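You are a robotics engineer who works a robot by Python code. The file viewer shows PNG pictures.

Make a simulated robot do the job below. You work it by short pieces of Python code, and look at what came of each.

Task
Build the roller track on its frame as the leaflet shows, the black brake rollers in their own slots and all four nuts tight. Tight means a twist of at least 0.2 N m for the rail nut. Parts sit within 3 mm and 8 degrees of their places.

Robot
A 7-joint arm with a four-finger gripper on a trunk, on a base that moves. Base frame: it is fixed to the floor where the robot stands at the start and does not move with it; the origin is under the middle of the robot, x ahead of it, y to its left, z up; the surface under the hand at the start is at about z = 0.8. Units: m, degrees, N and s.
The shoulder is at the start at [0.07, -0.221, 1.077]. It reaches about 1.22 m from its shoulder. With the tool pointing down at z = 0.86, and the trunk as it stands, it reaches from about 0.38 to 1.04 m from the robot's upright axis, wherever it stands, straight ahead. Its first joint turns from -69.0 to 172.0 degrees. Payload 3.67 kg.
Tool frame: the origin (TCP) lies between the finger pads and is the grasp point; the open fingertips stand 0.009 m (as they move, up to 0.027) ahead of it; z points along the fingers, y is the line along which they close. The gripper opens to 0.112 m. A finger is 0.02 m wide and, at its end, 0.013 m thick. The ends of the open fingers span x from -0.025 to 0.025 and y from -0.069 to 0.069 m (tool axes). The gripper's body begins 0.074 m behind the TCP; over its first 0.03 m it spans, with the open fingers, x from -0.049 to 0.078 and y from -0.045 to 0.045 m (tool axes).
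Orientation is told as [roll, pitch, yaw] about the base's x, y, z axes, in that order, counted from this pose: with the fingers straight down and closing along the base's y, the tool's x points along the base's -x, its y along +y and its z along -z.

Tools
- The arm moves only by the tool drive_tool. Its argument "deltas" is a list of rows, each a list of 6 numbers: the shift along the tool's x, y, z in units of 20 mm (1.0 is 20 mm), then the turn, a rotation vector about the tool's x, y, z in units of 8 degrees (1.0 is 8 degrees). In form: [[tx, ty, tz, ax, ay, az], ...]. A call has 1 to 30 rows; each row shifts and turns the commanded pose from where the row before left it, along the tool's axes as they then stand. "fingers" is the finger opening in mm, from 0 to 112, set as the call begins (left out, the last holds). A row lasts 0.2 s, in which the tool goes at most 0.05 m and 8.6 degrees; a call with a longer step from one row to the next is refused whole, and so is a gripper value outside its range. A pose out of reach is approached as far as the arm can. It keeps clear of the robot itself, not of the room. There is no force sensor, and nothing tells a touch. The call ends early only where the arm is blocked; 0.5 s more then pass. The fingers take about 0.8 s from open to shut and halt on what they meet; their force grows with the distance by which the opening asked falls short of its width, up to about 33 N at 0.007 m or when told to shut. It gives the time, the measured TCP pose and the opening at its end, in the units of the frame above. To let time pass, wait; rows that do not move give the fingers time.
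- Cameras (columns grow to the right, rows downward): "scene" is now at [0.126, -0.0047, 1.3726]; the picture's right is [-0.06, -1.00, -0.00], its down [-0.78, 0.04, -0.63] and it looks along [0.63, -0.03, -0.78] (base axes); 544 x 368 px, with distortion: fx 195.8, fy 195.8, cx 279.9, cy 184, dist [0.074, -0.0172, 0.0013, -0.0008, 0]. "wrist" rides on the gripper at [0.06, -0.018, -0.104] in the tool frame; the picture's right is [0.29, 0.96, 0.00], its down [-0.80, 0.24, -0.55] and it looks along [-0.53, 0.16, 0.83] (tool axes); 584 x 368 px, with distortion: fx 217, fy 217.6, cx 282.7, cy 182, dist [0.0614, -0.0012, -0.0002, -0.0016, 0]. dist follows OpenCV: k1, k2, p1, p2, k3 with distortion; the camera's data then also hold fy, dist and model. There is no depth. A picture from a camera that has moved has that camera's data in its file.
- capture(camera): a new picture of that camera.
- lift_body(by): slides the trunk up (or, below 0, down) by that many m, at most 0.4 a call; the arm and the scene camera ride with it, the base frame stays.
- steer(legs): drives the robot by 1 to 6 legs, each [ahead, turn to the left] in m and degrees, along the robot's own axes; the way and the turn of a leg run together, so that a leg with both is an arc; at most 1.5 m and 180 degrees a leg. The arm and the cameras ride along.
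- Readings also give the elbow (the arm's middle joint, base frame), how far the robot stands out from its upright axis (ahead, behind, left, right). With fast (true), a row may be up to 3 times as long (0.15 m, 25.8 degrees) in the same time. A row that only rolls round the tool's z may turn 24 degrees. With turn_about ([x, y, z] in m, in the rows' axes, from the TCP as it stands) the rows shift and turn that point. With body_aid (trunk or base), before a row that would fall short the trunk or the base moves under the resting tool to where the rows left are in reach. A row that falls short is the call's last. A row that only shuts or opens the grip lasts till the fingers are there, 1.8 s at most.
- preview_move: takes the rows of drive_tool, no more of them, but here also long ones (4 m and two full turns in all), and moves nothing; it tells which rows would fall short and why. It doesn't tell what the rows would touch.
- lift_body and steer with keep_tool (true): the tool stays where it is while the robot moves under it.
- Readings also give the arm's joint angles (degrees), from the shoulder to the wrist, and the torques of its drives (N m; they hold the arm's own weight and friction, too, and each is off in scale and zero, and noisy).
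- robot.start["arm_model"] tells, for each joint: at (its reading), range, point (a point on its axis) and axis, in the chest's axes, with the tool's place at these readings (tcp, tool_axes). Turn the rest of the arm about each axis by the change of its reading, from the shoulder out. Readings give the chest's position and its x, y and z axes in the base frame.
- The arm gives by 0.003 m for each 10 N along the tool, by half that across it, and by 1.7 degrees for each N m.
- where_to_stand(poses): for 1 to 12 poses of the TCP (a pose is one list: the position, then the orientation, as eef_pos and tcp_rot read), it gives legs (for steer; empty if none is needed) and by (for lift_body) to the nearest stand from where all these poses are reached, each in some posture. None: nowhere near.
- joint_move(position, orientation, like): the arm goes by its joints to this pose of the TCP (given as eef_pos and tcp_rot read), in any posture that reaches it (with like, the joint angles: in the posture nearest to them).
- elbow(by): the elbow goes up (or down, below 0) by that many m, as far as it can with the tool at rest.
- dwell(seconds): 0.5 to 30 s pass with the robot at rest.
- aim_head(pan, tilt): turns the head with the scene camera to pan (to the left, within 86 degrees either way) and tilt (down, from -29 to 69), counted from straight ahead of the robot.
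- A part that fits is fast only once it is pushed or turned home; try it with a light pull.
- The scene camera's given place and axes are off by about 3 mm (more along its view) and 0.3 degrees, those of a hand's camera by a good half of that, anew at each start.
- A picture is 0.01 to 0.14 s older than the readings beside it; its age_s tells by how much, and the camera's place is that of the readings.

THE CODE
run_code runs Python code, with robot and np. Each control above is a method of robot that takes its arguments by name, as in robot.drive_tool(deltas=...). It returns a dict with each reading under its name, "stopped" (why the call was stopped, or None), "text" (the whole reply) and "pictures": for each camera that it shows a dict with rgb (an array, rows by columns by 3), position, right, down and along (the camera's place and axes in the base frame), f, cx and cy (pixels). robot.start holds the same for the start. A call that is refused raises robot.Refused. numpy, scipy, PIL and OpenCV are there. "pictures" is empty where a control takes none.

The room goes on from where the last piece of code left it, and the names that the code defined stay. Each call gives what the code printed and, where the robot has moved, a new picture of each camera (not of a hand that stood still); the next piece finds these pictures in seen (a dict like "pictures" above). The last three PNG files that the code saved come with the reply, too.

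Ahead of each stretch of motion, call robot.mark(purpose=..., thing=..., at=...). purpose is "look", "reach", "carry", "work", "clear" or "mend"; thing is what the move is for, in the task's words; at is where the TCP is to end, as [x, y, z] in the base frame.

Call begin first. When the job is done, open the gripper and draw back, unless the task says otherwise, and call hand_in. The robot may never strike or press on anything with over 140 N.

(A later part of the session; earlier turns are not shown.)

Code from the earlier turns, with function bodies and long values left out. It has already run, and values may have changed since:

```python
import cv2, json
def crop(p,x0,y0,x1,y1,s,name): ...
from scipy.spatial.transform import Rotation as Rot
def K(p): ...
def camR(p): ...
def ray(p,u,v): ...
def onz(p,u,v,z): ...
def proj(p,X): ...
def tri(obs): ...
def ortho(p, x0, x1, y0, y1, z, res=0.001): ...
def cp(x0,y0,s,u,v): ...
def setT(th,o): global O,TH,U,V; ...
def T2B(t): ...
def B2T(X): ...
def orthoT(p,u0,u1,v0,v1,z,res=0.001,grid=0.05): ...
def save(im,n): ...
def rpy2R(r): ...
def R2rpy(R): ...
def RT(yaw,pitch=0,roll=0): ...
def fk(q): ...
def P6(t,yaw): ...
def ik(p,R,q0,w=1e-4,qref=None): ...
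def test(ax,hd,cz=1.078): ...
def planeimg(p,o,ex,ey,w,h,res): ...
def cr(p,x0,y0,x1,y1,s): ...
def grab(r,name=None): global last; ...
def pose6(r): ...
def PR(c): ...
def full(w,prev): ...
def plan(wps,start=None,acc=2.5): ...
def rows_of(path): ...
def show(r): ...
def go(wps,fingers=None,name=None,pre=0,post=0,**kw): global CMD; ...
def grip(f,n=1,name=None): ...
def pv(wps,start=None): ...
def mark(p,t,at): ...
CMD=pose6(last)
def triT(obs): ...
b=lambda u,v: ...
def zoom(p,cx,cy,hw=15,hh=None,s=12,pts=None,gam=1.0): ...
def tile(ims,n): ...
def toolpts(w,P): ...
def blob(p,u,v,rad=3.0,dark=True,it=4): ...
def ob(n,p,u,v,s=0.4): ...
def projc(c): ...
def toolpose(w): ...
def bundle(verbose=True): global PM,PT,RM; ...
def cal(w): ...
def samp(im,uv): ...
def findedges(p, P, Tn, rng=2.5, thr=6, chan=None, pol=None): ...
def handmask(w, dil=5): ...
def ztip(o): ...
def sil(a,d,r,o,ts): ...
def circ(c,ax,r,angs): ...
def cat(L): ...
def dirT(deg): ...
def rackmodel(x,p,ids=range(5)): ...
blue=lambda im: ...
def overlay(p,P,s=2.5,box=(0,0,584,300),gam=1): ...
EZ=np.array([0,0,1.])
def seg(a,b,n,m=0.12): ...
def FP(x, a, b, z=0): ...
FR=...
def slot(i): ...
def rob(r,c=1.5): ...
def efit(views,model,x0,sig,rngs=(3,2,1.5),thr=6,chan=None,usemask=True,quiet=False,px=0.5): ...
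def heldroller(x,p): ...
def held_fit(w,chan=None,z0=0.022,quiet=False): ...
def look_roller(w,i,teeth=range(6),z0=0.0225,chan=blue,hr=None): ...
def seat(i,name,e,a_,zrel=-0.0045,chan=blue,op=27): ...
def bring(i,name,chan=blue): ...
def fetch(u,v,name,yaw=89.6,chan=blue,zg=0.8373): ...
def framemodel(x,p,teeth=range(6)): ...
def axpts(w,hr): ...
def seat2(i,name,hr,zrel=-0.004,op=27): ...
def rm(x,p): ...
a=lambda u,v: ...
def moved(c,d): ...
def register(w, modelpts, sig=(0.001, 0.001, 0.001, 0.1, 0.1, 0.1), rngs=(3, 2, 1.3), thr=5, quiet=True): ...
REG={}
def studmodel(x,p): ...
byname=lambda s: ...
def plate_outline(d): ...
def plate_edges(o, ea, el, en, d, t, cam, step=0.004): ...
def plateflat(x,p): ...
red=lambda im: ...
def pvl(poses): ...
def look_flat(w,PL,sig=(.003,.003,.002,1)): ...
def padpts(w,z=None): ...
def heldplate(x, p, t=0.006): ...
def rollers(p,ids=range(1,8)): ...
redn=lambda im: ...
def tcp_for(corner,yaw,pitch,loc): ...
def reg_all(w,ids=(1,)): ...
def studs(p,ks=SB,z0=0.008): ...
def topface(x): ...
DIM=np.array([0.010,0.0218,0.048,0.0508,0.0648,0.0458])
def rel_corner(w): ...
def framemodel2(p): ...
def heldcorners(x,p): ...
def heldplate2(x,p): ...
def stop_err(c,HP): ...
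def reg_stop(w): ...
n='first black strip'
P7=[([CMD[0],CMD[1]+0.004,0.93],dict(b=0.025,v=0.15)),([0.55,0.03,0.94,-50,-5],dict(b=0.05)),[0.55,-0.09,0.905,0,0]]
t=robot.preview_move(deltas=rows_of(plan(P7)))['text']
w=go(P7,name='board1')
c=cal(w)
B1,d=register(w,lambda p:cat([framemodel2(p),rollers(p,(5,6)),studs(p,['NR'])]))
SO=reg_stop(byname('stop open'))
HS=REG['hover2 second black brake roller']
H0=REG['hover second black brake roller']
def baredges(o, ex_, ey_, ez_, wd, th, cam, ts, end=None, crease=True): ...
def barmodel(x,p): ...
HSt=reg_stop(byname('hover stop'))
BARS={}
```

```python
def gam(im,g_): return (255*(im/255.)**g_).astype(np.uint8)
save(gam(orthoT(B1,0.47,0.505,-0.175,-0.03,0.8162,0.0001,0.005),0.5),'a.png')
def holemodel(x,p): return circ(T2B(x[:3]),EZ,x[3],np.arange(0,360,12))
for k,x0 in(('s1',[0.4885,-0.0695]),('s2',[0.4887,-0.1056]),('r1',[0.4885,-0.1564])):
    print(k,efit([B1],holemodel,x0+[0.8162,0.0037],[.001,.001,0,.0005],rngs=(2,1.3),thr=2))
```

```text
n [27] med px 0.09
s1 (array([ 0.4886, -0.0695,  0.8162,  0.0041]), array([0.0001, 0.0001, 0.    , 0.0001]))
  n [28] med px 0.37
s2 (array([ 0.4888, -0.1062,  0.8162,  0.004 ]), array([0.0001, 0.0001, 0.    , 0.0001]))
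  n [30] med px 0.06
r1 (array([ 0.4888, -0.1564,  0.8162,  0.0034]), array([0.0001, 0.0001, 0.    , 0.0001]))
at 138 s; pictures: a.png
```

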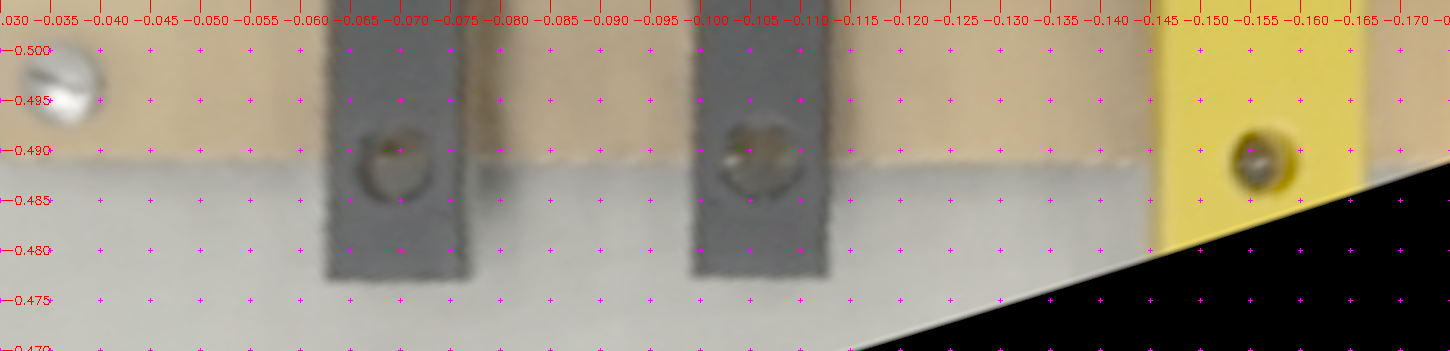

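```python
w=go([([0.640,-0.0702,0.885,-0.2],dict(b=0.025)),([0.640,-0.0702,0.86],dict(v=0.1,b=0.005)),([0.640,-0.0702,0.8358],dict(v=0.05))],fingers=24,name='at strip1')
def plate_seated(p):
    return plate_edges(FP(FR,0,-0.138,-0.0225),EZ,dirT(FR[3]),dirT(90+FR[3]),DIM,0.008,p['position'])
def reg_board(w): return register(w,lambda p:cat([framemodel2(p),rollers(p,(5,6)),studs(p,['NR','FR'])]),quiet=False)
c,d=reg_board(w);print(d,B2T(c['tcp']))
x,sd=efit([c],barmodel,BARS['s1'],[0,.002,.001,.3,0,0],rngs=(3,2,1.3));print(x)
print('strip centre in tool',c['R'].T@(T2B(x[:3])+dirT(x[3])*0.1624-c['tcp']))
save(overlay(c,np.vstack([barmodel(x,c)[0],framemodel2(c)[0],studs(c)[0]]),2.5,(0,0,584,368)),'a.png')
```

```text
t=139.8 at [ 0.6379 -0.0686  0.8357] [-0.2  0.1  0.2] err mm [-2.1  1.6 -0.1] [0.  0.1 0.2] open 0.0241 stop None 
   q [153.0, 29.6, -37.7, 111.3, -8.0, -30.0, -19.0] tau [25.64, -26.46, 1.99, -9.42, -0.03, -0.21, -0.11] chest z 1.0763
  n [28] med px 0.17
[ 0.0002 -0.0006 -0.0009 -0.045   0.0058  0.0007] [ 0.638  -0.0695  0.8352]
  n [34] med px 0.19
[ 0.4768 -0.068   0.8169 -0.2091  0.0132  0.0085]
strip centre in tool [-0.0013  0.0009  0.0183]
at 140 s; pictures: scene, wrist, a.png
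```

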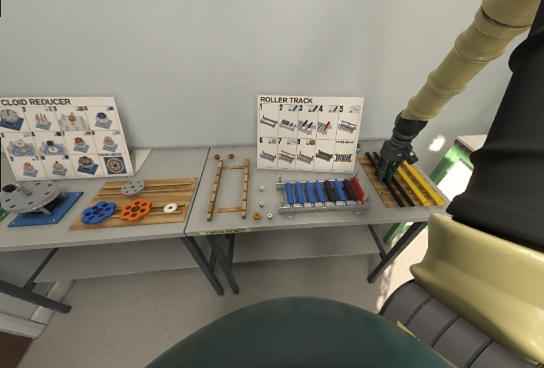

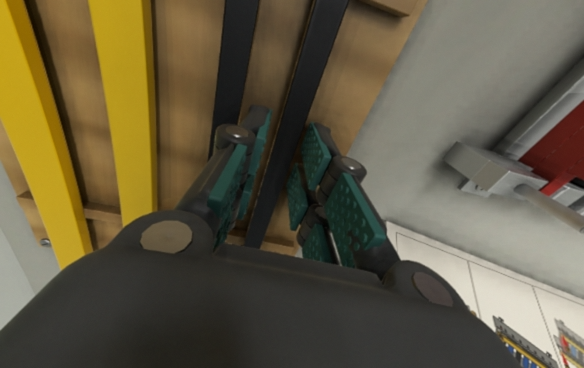

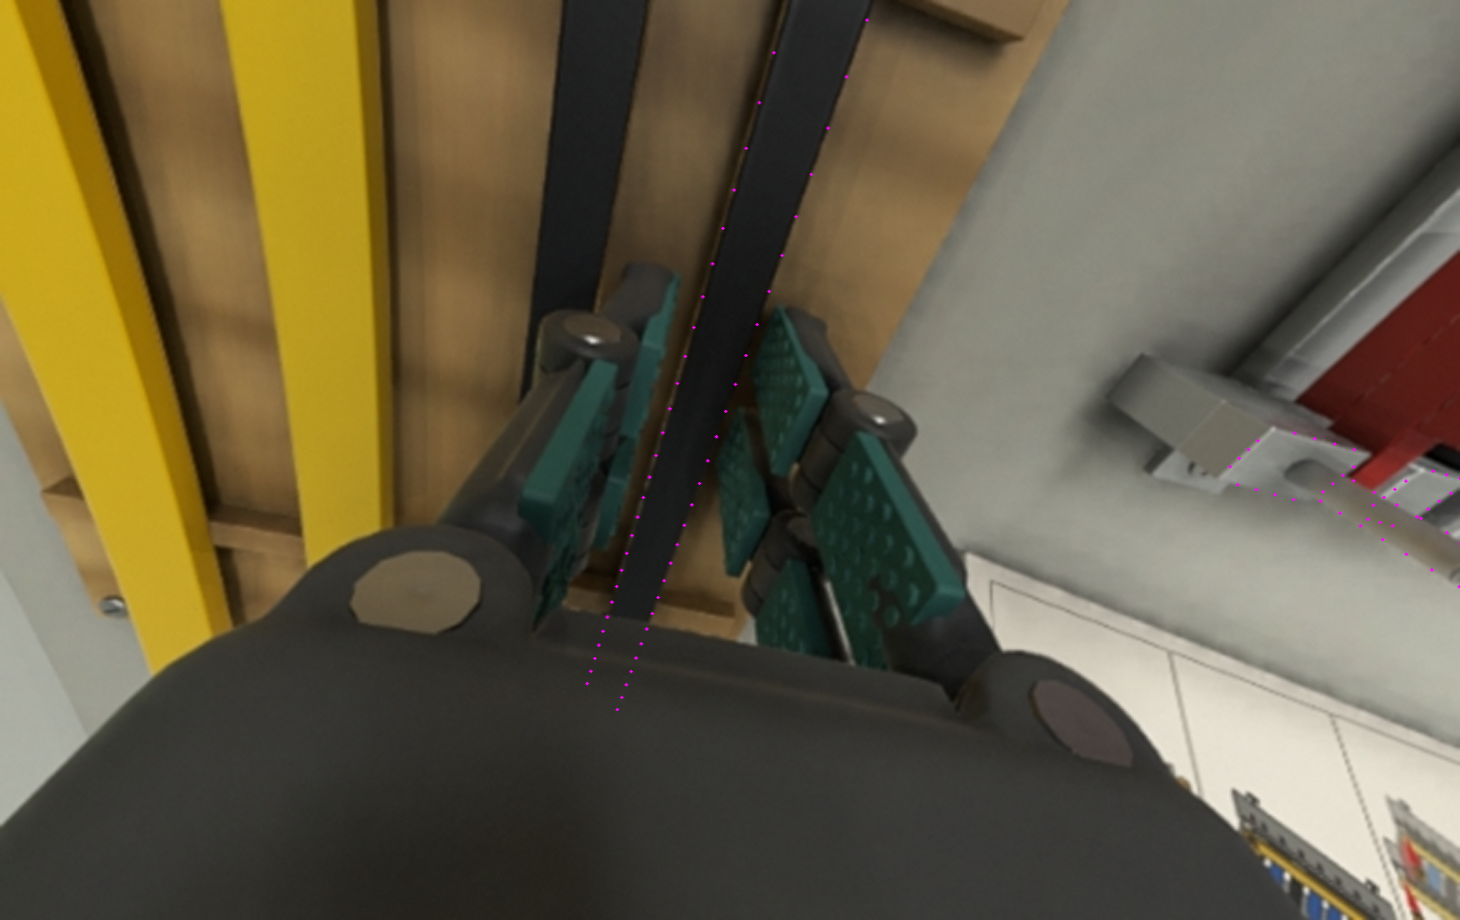

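```python
aw=w
g=grip(5,name='grip strip1')
cg,d=reg_board(g);print(d,B2T(cg['tcp']))
def battens(x,p):
    # near batten: far and near top edges; far batten: near top edge
    out=[]
    for u_ in(x[0],x[1],x[2]):
        for v0,v1 in((-0.038,-0.06),(-0.081,-0.097),(-0.117,-0.143)): out.append(seg(T2B((u_+0.004*(v0+0.07),v0,x[3])),T2B((u_+0.004*(v1+0.07),v1,x[3])),6,0.05))
    return cat(out)
save(tile([gam(orthoT(v,0.52,0.74,-0.15,-0.02,0.808,0.00025,0.02),0.7) for v in(B1,cg)]+[gam(orthoT(HS,0.52,0.74,-0.15,-0.02,0.808,0.00025,0.02),0.7)],3),'a.png')
```

```text
t=140.6 at [ 0.6392 -0.0697  0.8375] [-0.2  0.1  0.2] err mm [-0.8  0.5  1.7] [0.  0.1 0.2] open 0.0136 stop None 
   q [153.1, 29.6, -37.8, 111.4, -8.0, -30.1, -19.1] tau [25.06, -27.37, 2.2, -9.55, -0.03, -0.17, -0.04] chest z 1.0763
  n [31] med px 0.2
[-0.0012  0.     -0.001  -0.0545  0.0145  0.0386] [ 0.6375 -0.0697  0.836 ]
at 141 s; pictures: scene, wrist, a.png
```

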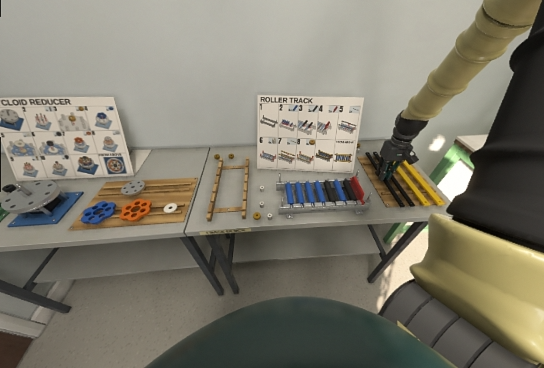

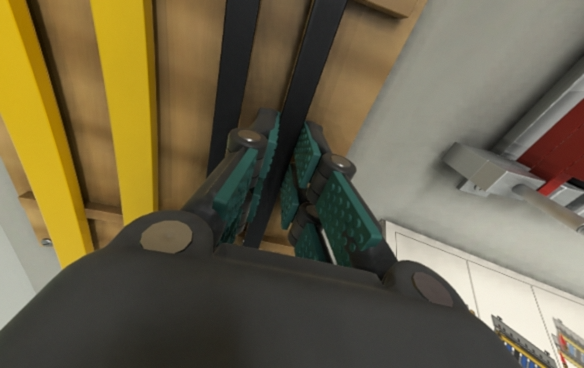

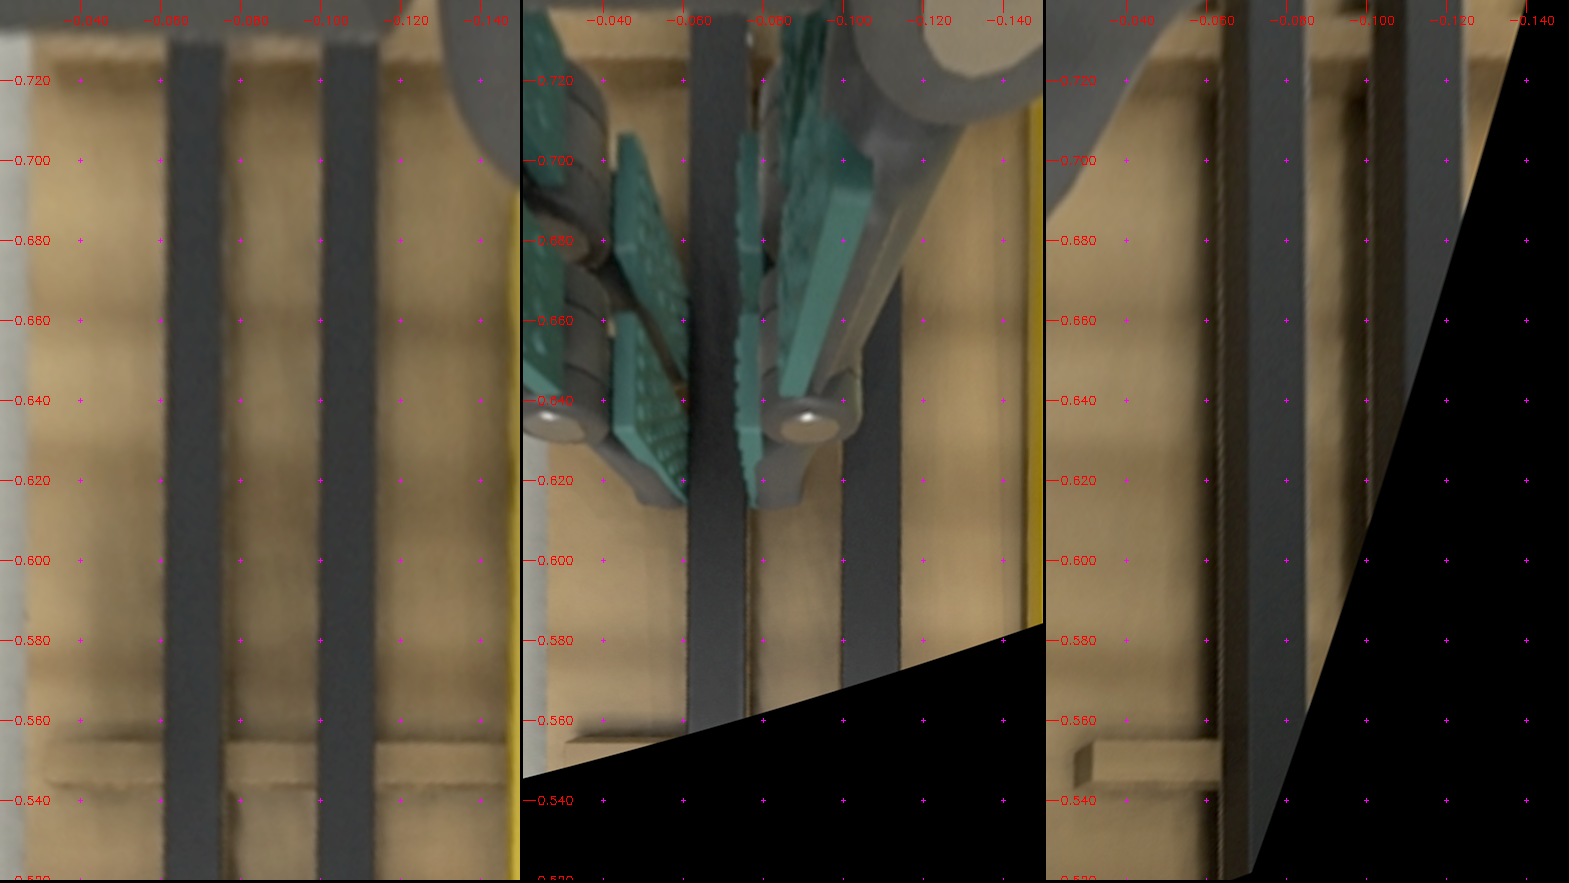

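```python
print('far hole s2',B2T(onz(HS,44.5,278.3,0.8162)))
def heldbar(x,p,wd=0.014):
    Rw=p['R']@Rot.from_euler('zy',x[3:5],degrees=True).as_matrix();o=p['tcp']+p['R']@x[:3]
    return baredges(o,Rw@[1,0,0],Rw@[0,1,0],Rw@[0,0,-1],x[5],0.008,p['position'],np.r_[np.linspace(-0.08,-0.045,8),np.linspace(0.03,0.072,12)])
hb,sd=efit([cg],heldbar,[-0.0015,0,0.0197,0,0,0.014],[0,.001,.001,.3,.2,.0003],usemask=False,rngs=(2,1.3));print(hb,sd)
def bar_target(side,hb,z): 
    return B2T(FP(FR,side*0.059,-0.0037-hb[0]))*[1,1,0]+[0,0,z]
G=bar_target(1,hb,0.914)+[0.0003,-0.0008,0];print(G)
mark("carry",n,G-[0,0,0.044])
P8=[([CMD[0],CMD[1],0.90],dict(v=0.12,b=0.03)),([0.60,-0.02,0.945,-40],dict(b=0.05)),([G[0],G[1]-0.02,0.945,-90.2],dict(b=0.02)),([G[0],G[1],G[2],-90.2],dict(v=0.06))]
t=robot.preview_move(deltas=rows_of(plan(P8+[list(G-[0,0,0.045])])))['text'];print(t);assert 'every row' in t
w=go(P8,name='hover strip1')
def reg_mid(w,ids=(2,3,4,5,6)): return register(w,lambda p:cat([framemodel2(p),rollers(p,ids),studs(p)]),quiet=False)
c,d=reg_mid(w);print(d)
hb2,sd=efit([c],heldbar,hb,[0,.001,.001,.3,.2,.0003],usemask=False,rngs=(2,1.3));print(hb2,sd)
def bar_err(c,hb,side):
    Rw=c['R']@Rot.from_euler('zy',hb[3:5],degrees=True).as_matrix();o=c['tcp']+c['R']@hb[:3];es=[]
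    for s,b in((1,0.1468),(-1,-0.1542)):
        es.append(B2T(o+Rw@[s*0.1505,0,0.008])-B2T(FP(FR,side*0.059,b,0.046)))
    print('hole underside - stud tip mm: left',np.round(es[0]*1000,1),'right',np.round(es[1]*1000,1),'true-cmd',np.round((B2T(c['tcp'])-CMD[:3])*1000,1))
    return (es[0]+es[1])/2,-np.degrees((es[0][0]-es[1][0])/0.301),np.degrees((es[0][2]-es[1][2])/0.301)
print(bar_err(c,hb2,1))
save(overlay(c,np.vstack([heldbar(hb2,c)[0],framemodel2(c)[0],studs(c)[0]]),2.5,(0,0,584,368)),'a.png')
```

```text
far hole s2 [ 0.7908 -0.1079  0.8162]
  n [33] med px 0.08
[-0.0015  0.0003  0.0202  0.2178 -0.0208  0.0135] [0.     0.0002 0.0009 0.0841 0.1977 0.0001]
[0.61   0.2101 0.914 ]
every row is in reach
t=144.4 at [0.6088 0.213  0.915 ] [-90.    0.3   0. ] err mm [-1.1  2.9  1. ] [0.2 0.3 0. ] open 0.0136 stop None 
   q [147.6, -10.5, -30.9, 124.0, 40.8, -39.0, 53.9] tau [30.76, -1.99, -6.59, -9.44, -0.02, -0.2, -0.06] chest z 1.0763
  n [104] med px 0.37
[ 0.001  -0.0017  0.0009  0.0034  0.0334  0.0737]
  n [35] med px 0.1
[-0.0015  0.0001  0.0198  0.155   0.0196  0.0139] [0.     0.0001 0.0009 0.0792 0.1973 0.0001]
hole underside - stud tip mm: left [-0.7  1.6  6. ] right [0.3 1.6 4.6] true-cmd [-0.6  2.3  2.5]
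(array([-0.0002,  0.0016,  0.0053]), np.float64(0.18233126209684575), np.float64(0.27259781154770324))
at 144 s; pictures: scene, wrist, a.png
```

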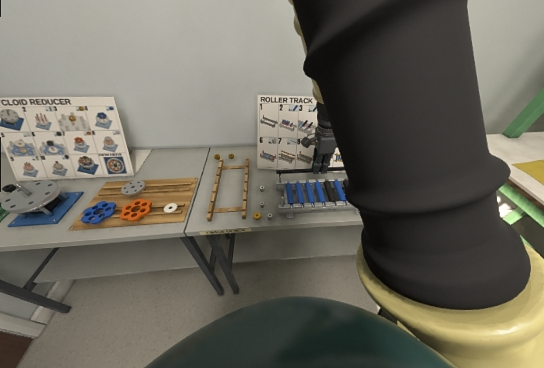

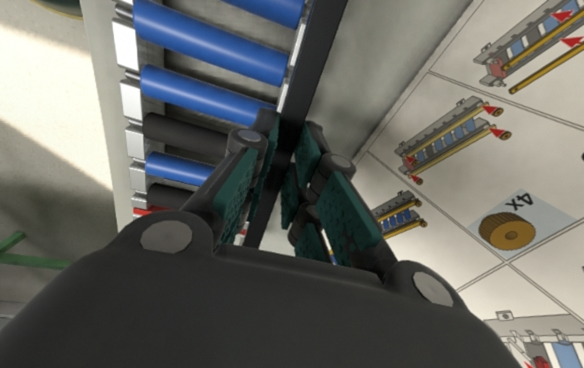

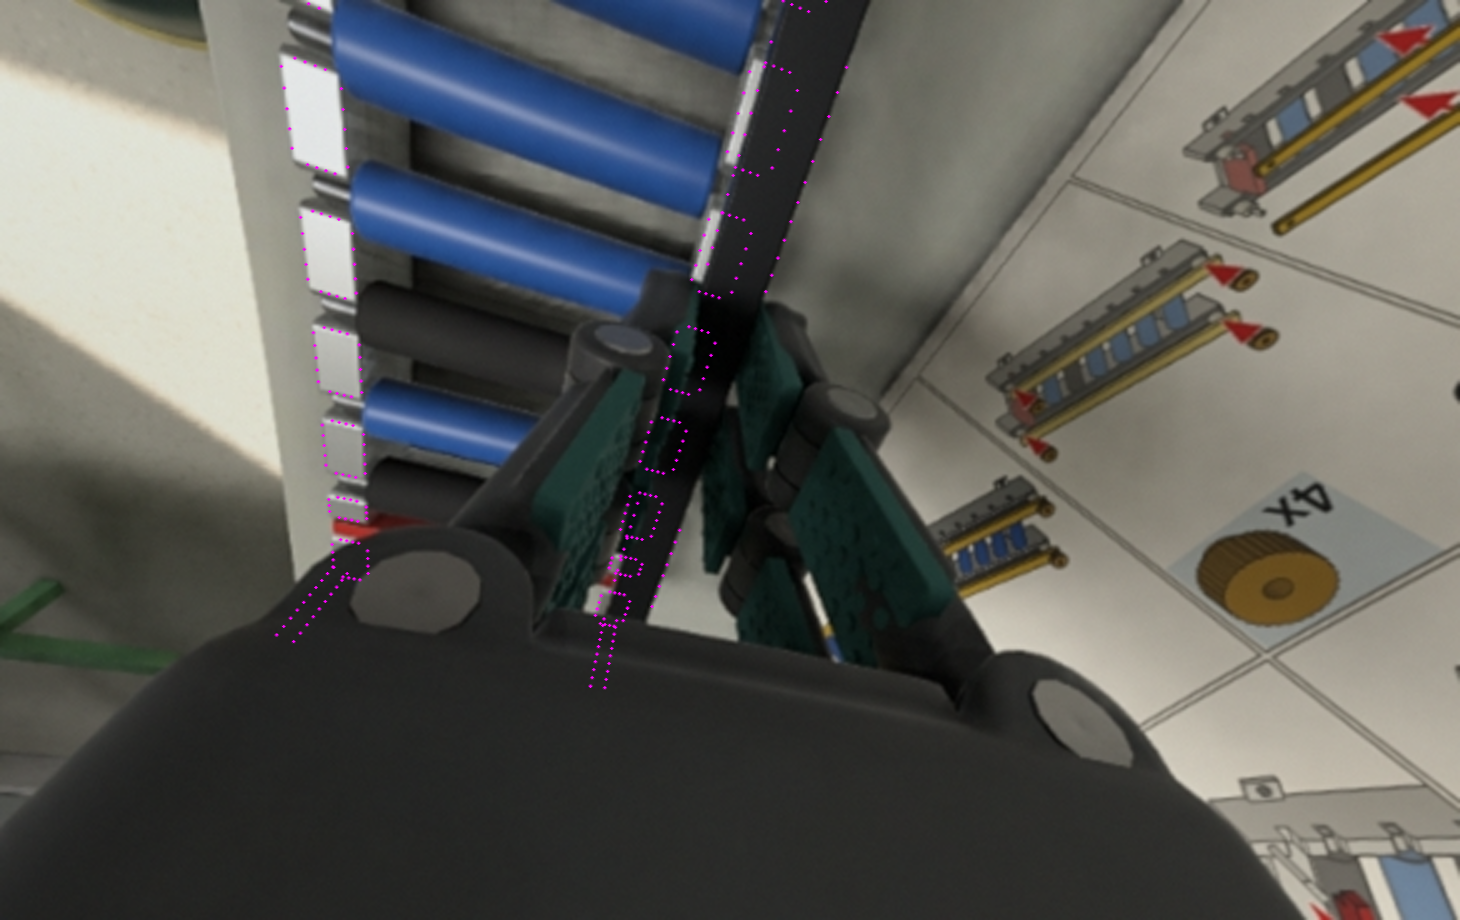

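```python
_hm=handmask
def handmask(w,dil=5):
    m=_hm(w,dil)
    if w.get('held') is not None:
        uv=projc((np.array(w['held'])-PM)@RM);cv2.fillConvexPoly(m,cv2.convexHull(np.round(uv).astype(np.int32)),1);m=cv2.dilate(m,np.ones((3,3),np.uint8))
    return m
def fresh(w):
    o=dict(w);o.pop('fit',None);o.update(robot.capture(camera='wrist')['pictures']['wrist']);return o
def barhull(hb): return [(x,y,z) for x in(-0.1,-0.05,0,0.04,0.08) for y in(-hb[5]/2-0.0012,hb[5]/2+0.0012) for z in(hb[2],hb[2]+0.008)]
def nearbar(p,side=-1):
    P,Tn=framemodel2(p);k=((P-FP(FR,0,0))@dirT(FR[3]))*side>0;return P[k],Tn[k]
for v in(w,fresh(w),fresh(w)):
    v['held']=barhull(hb2)
    for mdl in(lambda p:cat([framemodel2(p),rollers(p,(2,3,4,5,6))]),lambda p:framemodel2(p)):
        c,d=register(v,mdl,quiet=False);print(d,bar_err(c,hb2,1))
save(np.hstack([gam(orthoT(c,0.47,0.64,0.06,0.32,FR[2],0.00018,0.02),0.8)]),'a.png')
```

```text
n [93] med px 0.39
hole underside - stud tip mm: left [-0.6  1.6  6. ] right [0.2 1.6 4.6] true-cmd [-0.5  2.3  2.5]
[ 0.001  -0.0018  0.0009  0.0028  0.0346  0.0559] (array([-0.0002,  0.0016,  0.0053]), np.float64(0.16457388305968504), np.float64(0.2717173540138443))
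  n [54] med px 0.27
hole underside - stud tip mm: left [-0.5  1.6  6.1] right [0.3 1.6 4.8] true-cmd [-0.5  2.3  2.7]
[ 0.001  -0.0018  0.0011 -0.0254  0.0382  0.044 ] (array([-0.0001,  0.0016,  0.0055]), np.float64(0.15267915694353879), np.float64(0.2436677725238264))
  n [92] med px 0.4
hole underside - stud tip mm: left [-0.6  1.5  5.9] right [0.1 1.5 4.5] true-cmd [-0.6  2.2  2.4]
[ 0.0009 -0.0019  0.0008 -0.0015  0.036   0.0294] (array([-0.0003,  0.0015,  0.0052]), np.float64(0.13810349557670193), np.float64(0.26716059357227145))
  n [54] med px 0.26
hole underside - stud tip mm: left [-0.5  1.6  6.1] right [0.3 1.6 4.8] true-cmd [-0.5  2.3  2.7]
[ 0.001  -0.0018  0.0011 -0.0258  0.0382  0.0435] (array([-0.0001,  0.0016,  0.0055]), np.float64(0.1521635360372157), np.float64(0.24324549950954122))
  n [97] med px 0.4
hole underside - stud tip mm: left [-0.8  1.3  5.4] right [-0.2  1.3  4. ] true-cmd [-0.8  2.   1.9]
[ 0.0007 -0.0021  0.0003 -0.0062  0.0437  0.0032] (array([-0.0005,  0.0013,  0.0047]), np.float64(0.11182425130457117), np.float64(0.2604051179661477))
  n [54] med px 0.28
hole underside - stud tip mm: left [-0.5  1.6  6.1] right [0.3 1.6 4.8] true-cmd [-0.5  2.2  2.7]
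[ 0.0011 -0.0018  0.001  -0.0271  0.0386  0.0435] (array([-0.0001,  0.0016,  0.0055]), np.float64(0.15216973239931963), np.float64(0.24189286302364632))
at 144 s; pictures: a.png
```

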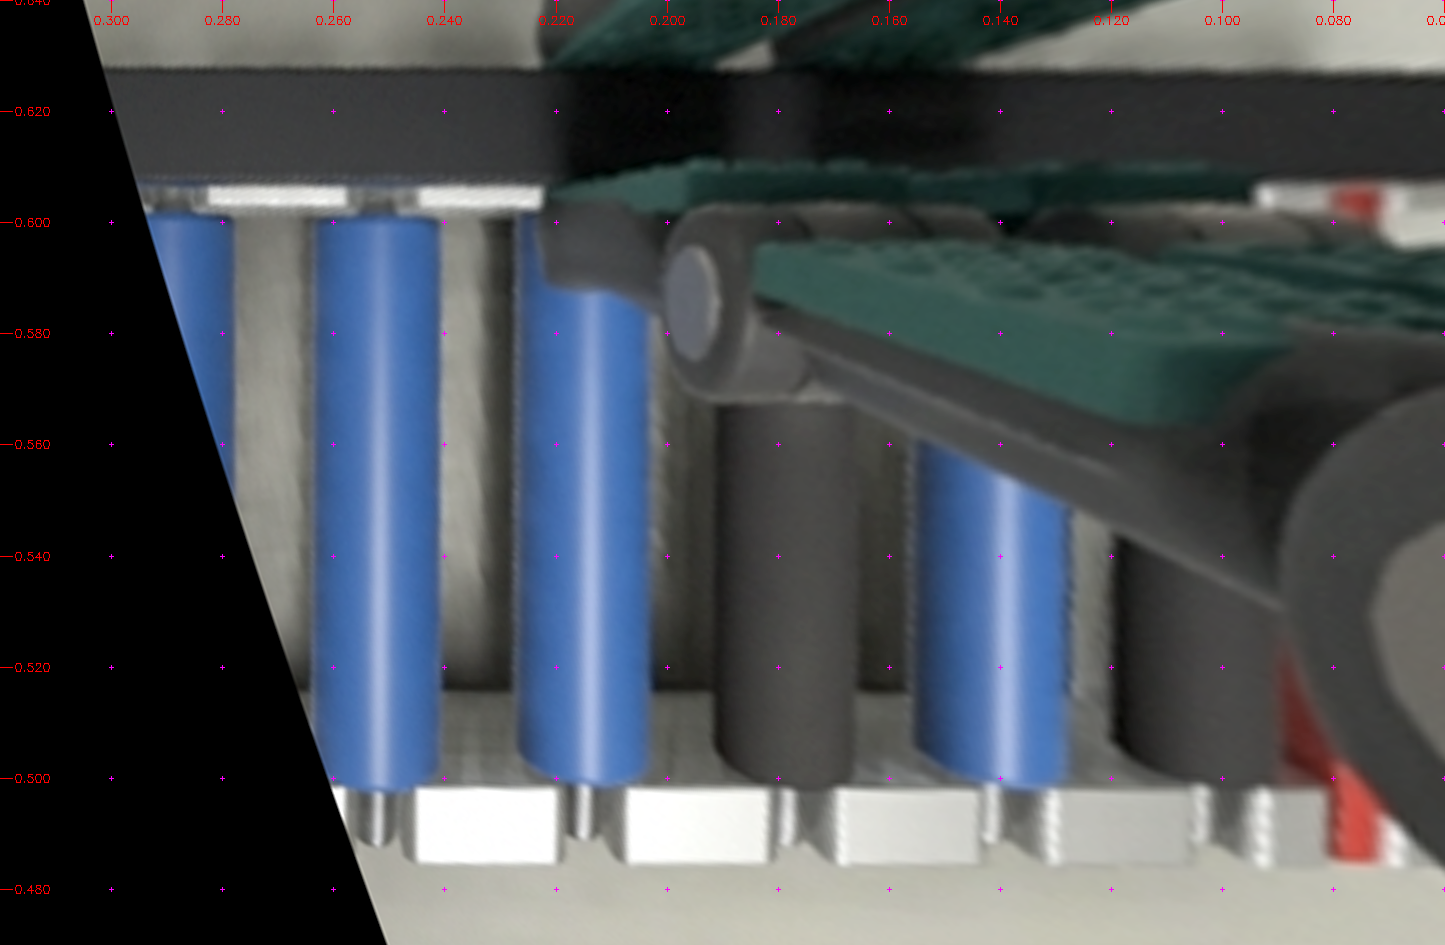

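```python
def bar_look(w,hb,side):
    v=fresh(w);v['held']=barhull(hb);c,d=register(v,framemodel2,quiet=False)
    h2,_=efit([c],heldbar,hb,[0,.001,.001,.3,.2,.0003],usemask=False,rngs=(2,1.3),quiet=True);print('held',h2)
    return bar_err(c,hb,side),c
hb=np.array([-0.0015,0.0002,0.020,0.17,0,0.0138])
w=go([([CMD[0]+0.0002,CMD[1]-0.0016,CMD[2]-0.003,CMD[3]-0.15,CMD[4]-0.15],dict(v=0.02))],name='hover strip1b')
(e,a_,p_),c=bar_look(w,hb,1);print(e,a_,p_)
```

```text
t=145.0 at [0.6086 0.2091 0.9135] [-90.5   0.3  -0.2] err mm [-1.6  0.5  2.5] [-0.1  0.5 -0.2] open 0.0136 stop None 
   q [147.4, -10.3, -31.0, 124.0, 41.0, -38.7, 54.0] tau [31.07, -1.71, -6.54, -9.26, 0.01, -0.17, -0.11] chest z 1.0763
  n [56] med px 0.25
held [-0.0015  0.0001  0.0199  0.171   0.0366  0.0139]
hole underside - stud tip mm: left [ 0.9 -0.5  2.8] right [-1.1 -0.5  1.5] true-cmd [-0.7  1.8  2.5]
[-0.0001 -0.0005  0.0021] -0.38499824935093446 0.24679697730241296
at 145 s; pictures: scene, wrist
```

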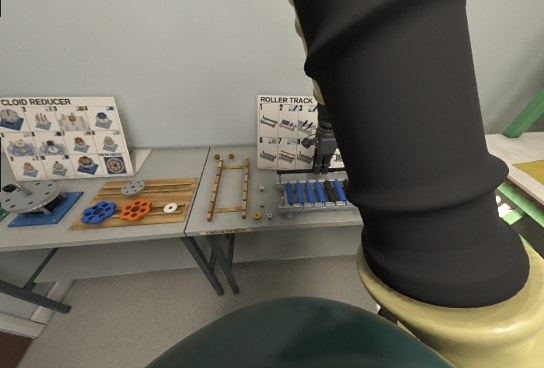

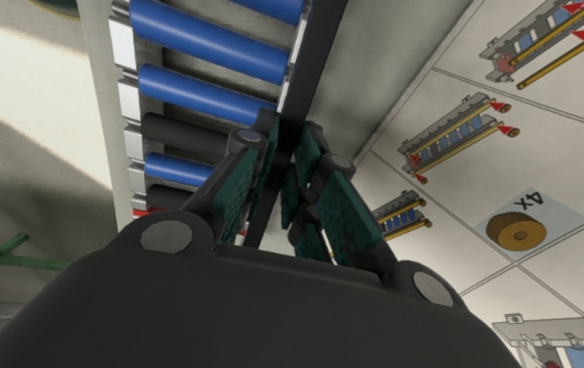

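```python
w=go([([CMD[0]+0.0001,CMD[1]+0.0002,CMD[2]-0.0006,CMD[3]+0.28],dict(v=0.02))],name='hover strip1c')
(e,a_,p_),c=bar_look(w,hb,1);print(e,a_,p_)
```

```text
t=145.4 at [0.6095 0.211  0.9129] [-90.2   0.   -0.2] err mm [-0.7  2.3  2.5] [-0.1  0.2 -0.2] open 0.0136 stop None 
   q [147.2, -10.4, -31.0, 124.0, 40.8, -38.6, 53.9] tau [30.75, -1.52, -6.64, -9.36, 0.07, -0.22, -0.05] chest z 1.0763
  n [53] med px 0.28
held [-0.0015  0.0001  0.0199  0.1708  0.0361  0.0139]
hole underside - stud tip mm: left [ 0.4 -0.3  1.6] right [ 0.2 -0.3  2. ] true-cmd [-0.4  1.9  2.7]
[ 0.0003 -0.0003  0.0018] -0.028443137138464327 -0.09171998842282765
at 145 s; pictures: scene, wrist
```

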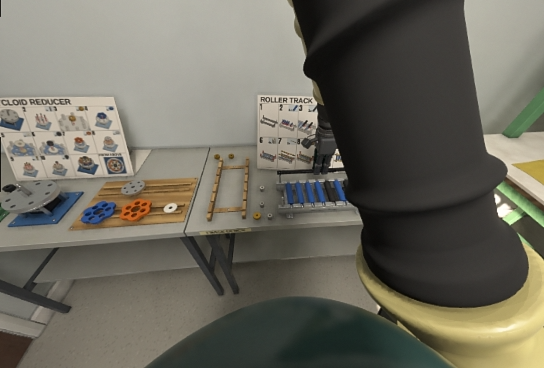

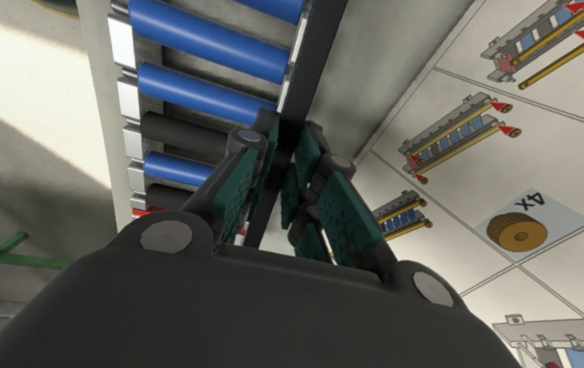

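```python
w=go([([CMD[0]-0.0002,CMD[1]+0.0001,CMD[2]-0.007],dict(v=0.015))],name='strip1 on')
(e,a_,p_),c=bar_look(w,hb,1);print(e,a_,p_)
```

```text
t=146.3 at [0.609  0.2103 0.9063] [-90.2  -0.1  -0.2] err mm [-1.   1.5  2.9] [-0.1  0.  -0.2] open 0.0136 stop None 
   q [146.8, -10.0, -30.6, 124.2, 41.2, -37.7, 53.6] tau [30.88, -2.6, -6.82, -8.59, -0.23, -0.48, 0.03] chest z 1.0763
  n [51] med px 0.24
held [-0.0015  0.0001  0.0199  0.2174  0.0415  0.0139]
hole underside - stud tip mm: left [ 0.4 -0.4 -5.5] right [ 0.  -0.4 -4.9] true-cmd [-0.3  1.7  2.7]
[ 0.0002 -0.0004 -0.0052] -0.06621683786348154 -0.11774667681318254
at 146 s; pictures: scene, wrist
```

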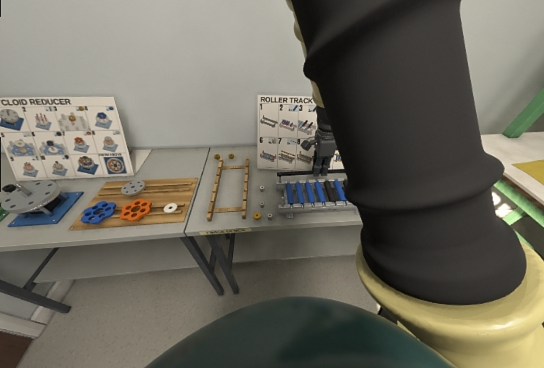

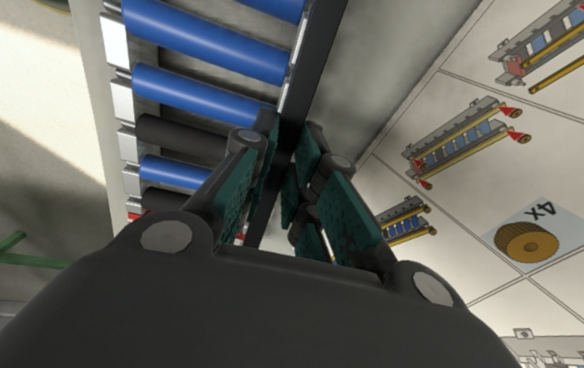

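```python
w=go([([CMD[0]-0.0002,CMD[1]+0.0003,CMD[2]-0.0365],dict(v=0.04))],name='strip1 down')
(e,a_,p_),c=bar_look(w,hb,1);print(e,a_,p_)
assert e[2]<-0.039 and abs(p_)<0.7
mark("clear",n,(0.61,0.21,0.93))
g=grip(24,name='strip1 open')
v=fresh(g);v['held']=barhull(hb);c,d=register(v,framemodel2)
def placedbar(side,z,wd): return lambda x,p: baredges(FP(FR,side*0.059+x[0],0,z+x[1]),dirT(90+FR[3]+x[2]),dirT(180+FR[3]+x[2]),EZ,wd,0.008,p['position'],np.linspace(-0.15,0.14,60),crease=False)
c.pop('held');x,sd=efit([c],placedbar(1,0.008,0.0139),[0,0,0],[.001,.003,.2]);print('placed',x,sd)
save(overlay(c,placedbar(1,0.008,0.0139)(x,c)[0],2.5),'a.png')
```

```text
t=147.6 at [0.6093 0.2108 0.8699] [-90.1   0.1   0.1] err mm [-0.5  1.6  3. ] [-0.   0.3  0.1] open 0.0136 stop None 
   q [144.3, -7.4, -28.6, 124.5, 43.0, -33.0, 52.0] tau [29.07, -2.81, -5.66, -6.97, -0.45, -0.85, -0.08] chest z 1.0767
  n [49] med px 0.16
held [-0.0015  0.0007  0.0197  0.2923  0.0495  0.014 ]
hole underside - stud tip mm: left [  0.4  -0.  -39.7] right [  0.4  -0.  -39.8] true-cmd [-0.1  1.7  4.7]
[ 0.0004 -0.     -0.0398] -0.004129835756553501 0.011699646408527338
t=148.2 at [0.609  0.2105 0.8703] [-90.2   0.2  -0.1] err mm [-0.9  1.4  3.4] [-0.1  0.4 -0.1] open 0.0239 stop None 
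   q [144.3, -7.5, -28.7, 124.5, 42.8, -33.6, 52.2] tau [29.3, -2.27, -5.02, -7.62, -0.16, -0.23, -0.07] chest z 1.0773
  n [71] med px 0.21
placed [ 0.001  -0.0016 -0.1179] [0.0001 0.0009 0.0525]
at 148 s; pictures: scene, wrist, a.png
```

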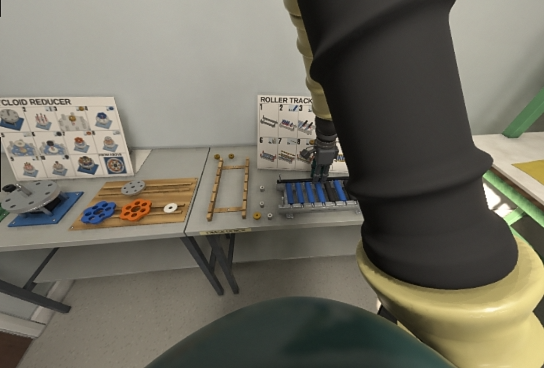

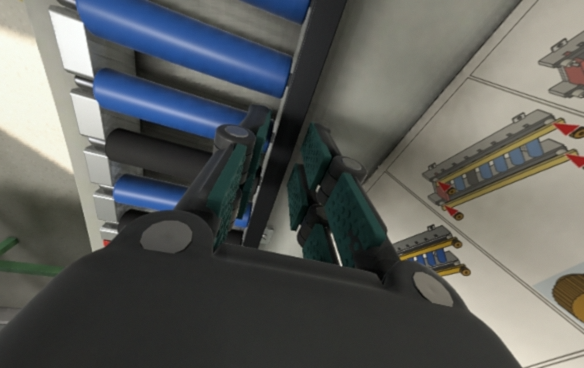

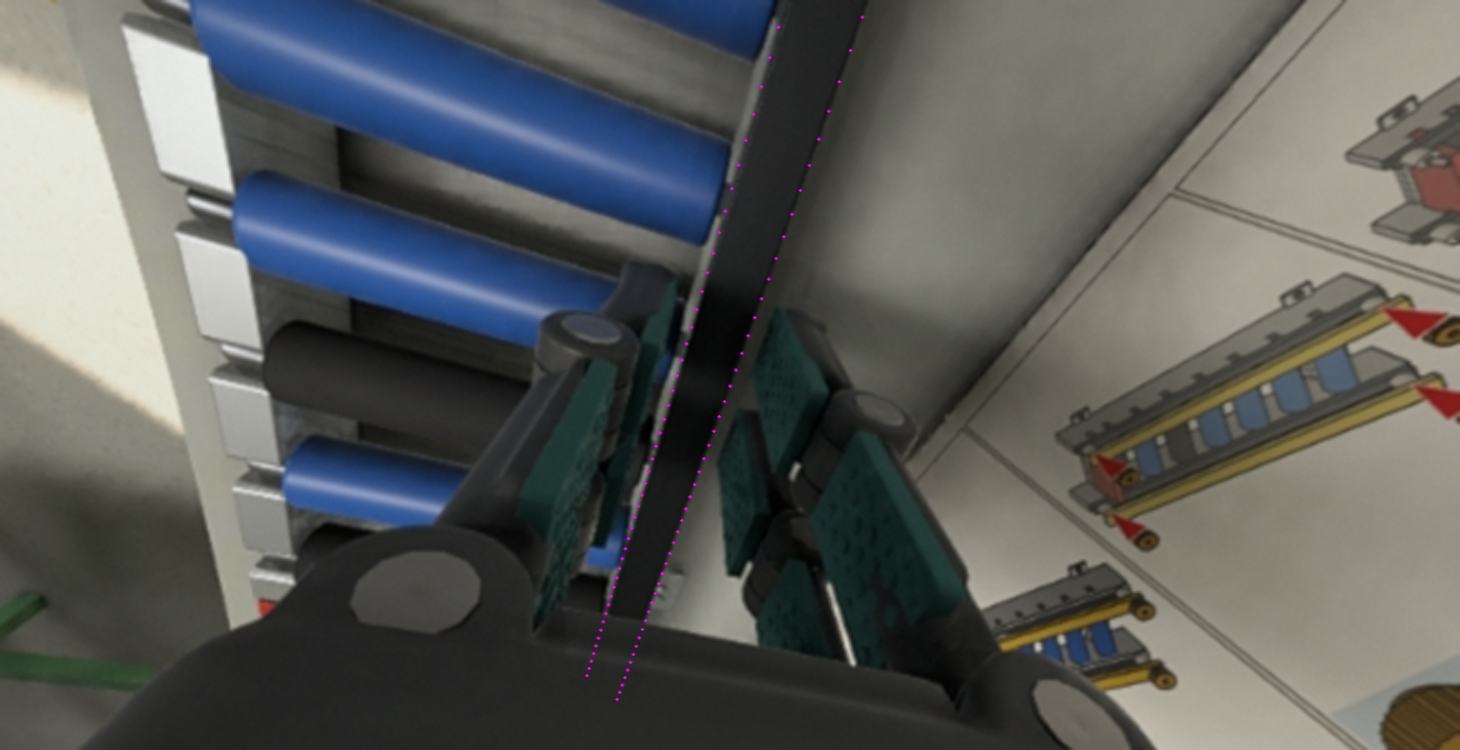

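```python
n='second black strip'
def fetch_bar(v,name,op,shut,z=0.8362,yaw=-0.3,u=0.6410):
    mark("reach",name,(u,v,z))
    P=[([CMD[0],CMD[1],0.935],dict(b=0.03)),([0.60,0.02,0.94,-35],dict(b=0.05)),([u,v,0.90,yaw,0],dict(b=0.025)),([u,v,0.86],dict(v=0.1,b=0.005)),([u,v,z],dict(v=0.05))]
    t=robot.preview_move(deltas=rows_of(plan(P)))['text'];assert 'every row' in t,t
    return go(P,fingers=op,name='at '+name)
w=fetch_bar(-0.1078,n,24,5)
def batt(p):
    out=[]
    for u_ in(0.5545,0.5445,0.7250):
        for v0,v1 in((-0.038,-0.06),(-0.081,-0.096),(-0.117,-0.143),(-0.172,-0.19)): out.append(seg(T2B((u_+0.004*(v0+0.07),v0,0.808)),T2B((u_+0.004*(v1+0.07),v1,0.808)),6,0.05))
    return cat(out)
def farend(p):
    return cat([seg(FP(FR,0.052,-0.168),FP(FR,0.066,-0.168),6),seg(FP(FR,0.052,-0.168),FP(FR,0.052,-0.168,-0.036),8),seg(FP(FR,0.066,-0.168),FP(FR,0.066,-0.168,-0.036),8),studs(p,['FR'],0.012)])
def reg_board(w): return register(fresh(w),lambda p:cat([batt(p),farend(p)]),quiet=False)
c,d=reg_board(w);print(d,B2T(c['tcp']))
x,sd=efit([c],barmodel,[0.4771,-0.1062,0.8162,-0.33,0.0139,0.008],[0,.002,.001,.3,0,0],rngs=(3,2,1.3));print(x)
print('strip centre in tool',c['R'].T@(T2B(x[:3])+dirT(x[3])*0.1624-c['tcp']))
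save(overlay(c,np.vstack([barmodel(x,c)[0],batt(c)[0],farend(c)[0]]),2.5,(0,0,584,368)),'a.png')
```

```text
t=152.9 at [ 0.6399 -0.108   0.8372] [-0.2 -0.1  0.1] err mm [-1.1 -0.2  1. ] [ 0.1 -0.1  0.1] open 0.0247 stop None 
   q [154.3, 32.3, -40.1, 108.8, -9.7, -31.4, -20.7] tau [24.44, -28.7, 2.71, -9.85, -0.06, -0.33, -0.09] chest z 1.0773
  n [31] med px 0.24
[-0.0009 -0.0003 -0.0013 -0.0693 -0.0127  0.0843] [ 0.6385 -0.1076  0.8354]
  n [36] med px 0.59
[ 0.4771 -0.1048  0.8149 -0.2719  0.0139  0.008 ]
strip centre in tool [-0.0009  0.002   0.0205]
at 153 s; pictures: scene, wrist, a.png
```

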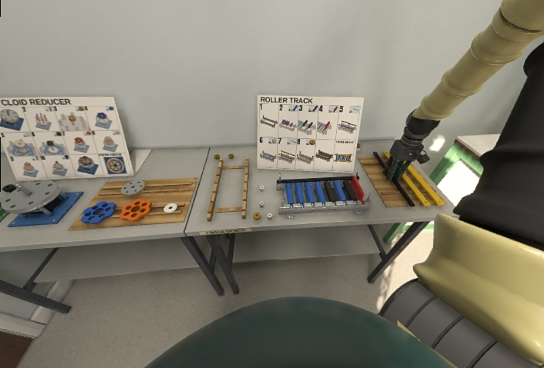

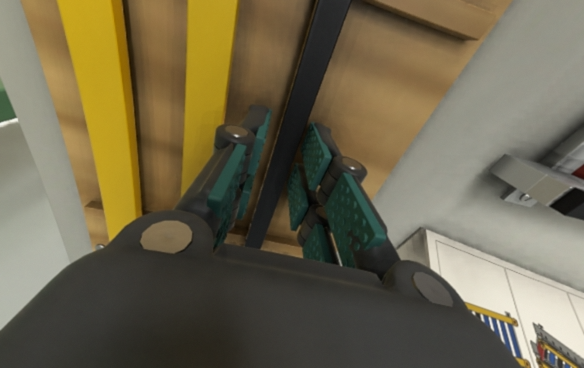

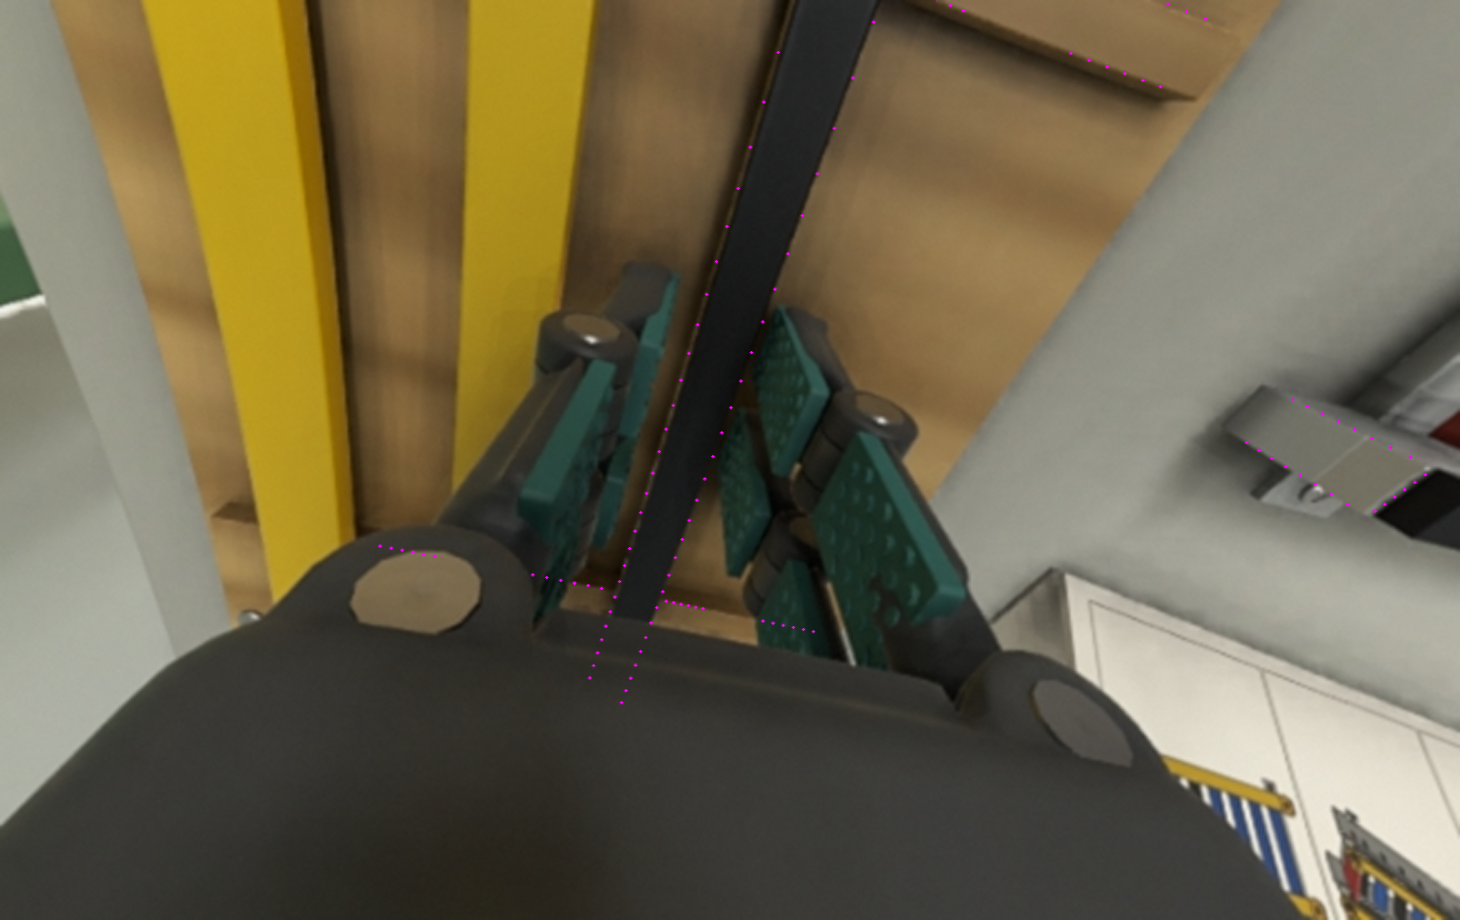

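```python
g=grip(5,name='grip strip2')
cg,d=reg_board(g);print(d,B2T(cg['tcp']))
cen=np.array([0.4888+0.1505,-0.107,0.8162]);xo=(cg['R'].T@(T2B(cen)-cg['tcp']))[0]
hb,sd=efit([cg],heldbar,[xo,0,0.020,0.15,0,0.0139],[0,.001,.001,.3,.2,.0003],usemask=False,rngs=(2,1.3));print(hb,sd)
G=bar_target(-1,hb,0.9115)+[0.0006,-0.0016,0];print(G)
mark("carry",n,G-[0,0,0.042])
P8=[([CMD[0],CMD[1],0.90],dict(v=0.12,b=0.03)),([0.58,-0.03,0.945,-40],dict(b=0.05)),([G[0],G[1]-0.015,0.945,-90.3,-0.15],dict(b=0.02)),([G[0],G[1],0.925],dict(v=0.06,b=0.004)),([G[0],G[1],G[2]],dict(v=0.03))]
t=robot.preview_move(deltas=rows_of(plan(P8+[list(G-[0,0,0.045])])))['text'];print(t)
```

```text
t=154.2 at [ 0.6399 -0.1067  0.8374] [-0.2 -0.1  0.2] err mm [-1.1  1.1  1.2] [ 0.1 -0.1  0.2] open 0.0141 stop None 
   q [154.3, 32.3, -40.0, 108.8, -9.7, -31.5, -20.6] tau [23.93, -28.88, 2.77, -9.47, -0.02, -0.16, -0.06] chest z 1.0773
  n [25] med px 0.1
[ 0.0003  0.0004 -0.0014 -0.0024  0.0055  0.0178] [ 0.6393 -0.1057  0.8359]
  n [33] med px 0.09
[ 0.      0.0003  0.0204  0.3321 -0.0191  0.0135] [0.     0.0002 0.0009 0.0873 0.1976 0.0001]
[0.4922 0.2083 0.9115]
every row is in reach
at 154 s; pictures: scene, wrist
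```

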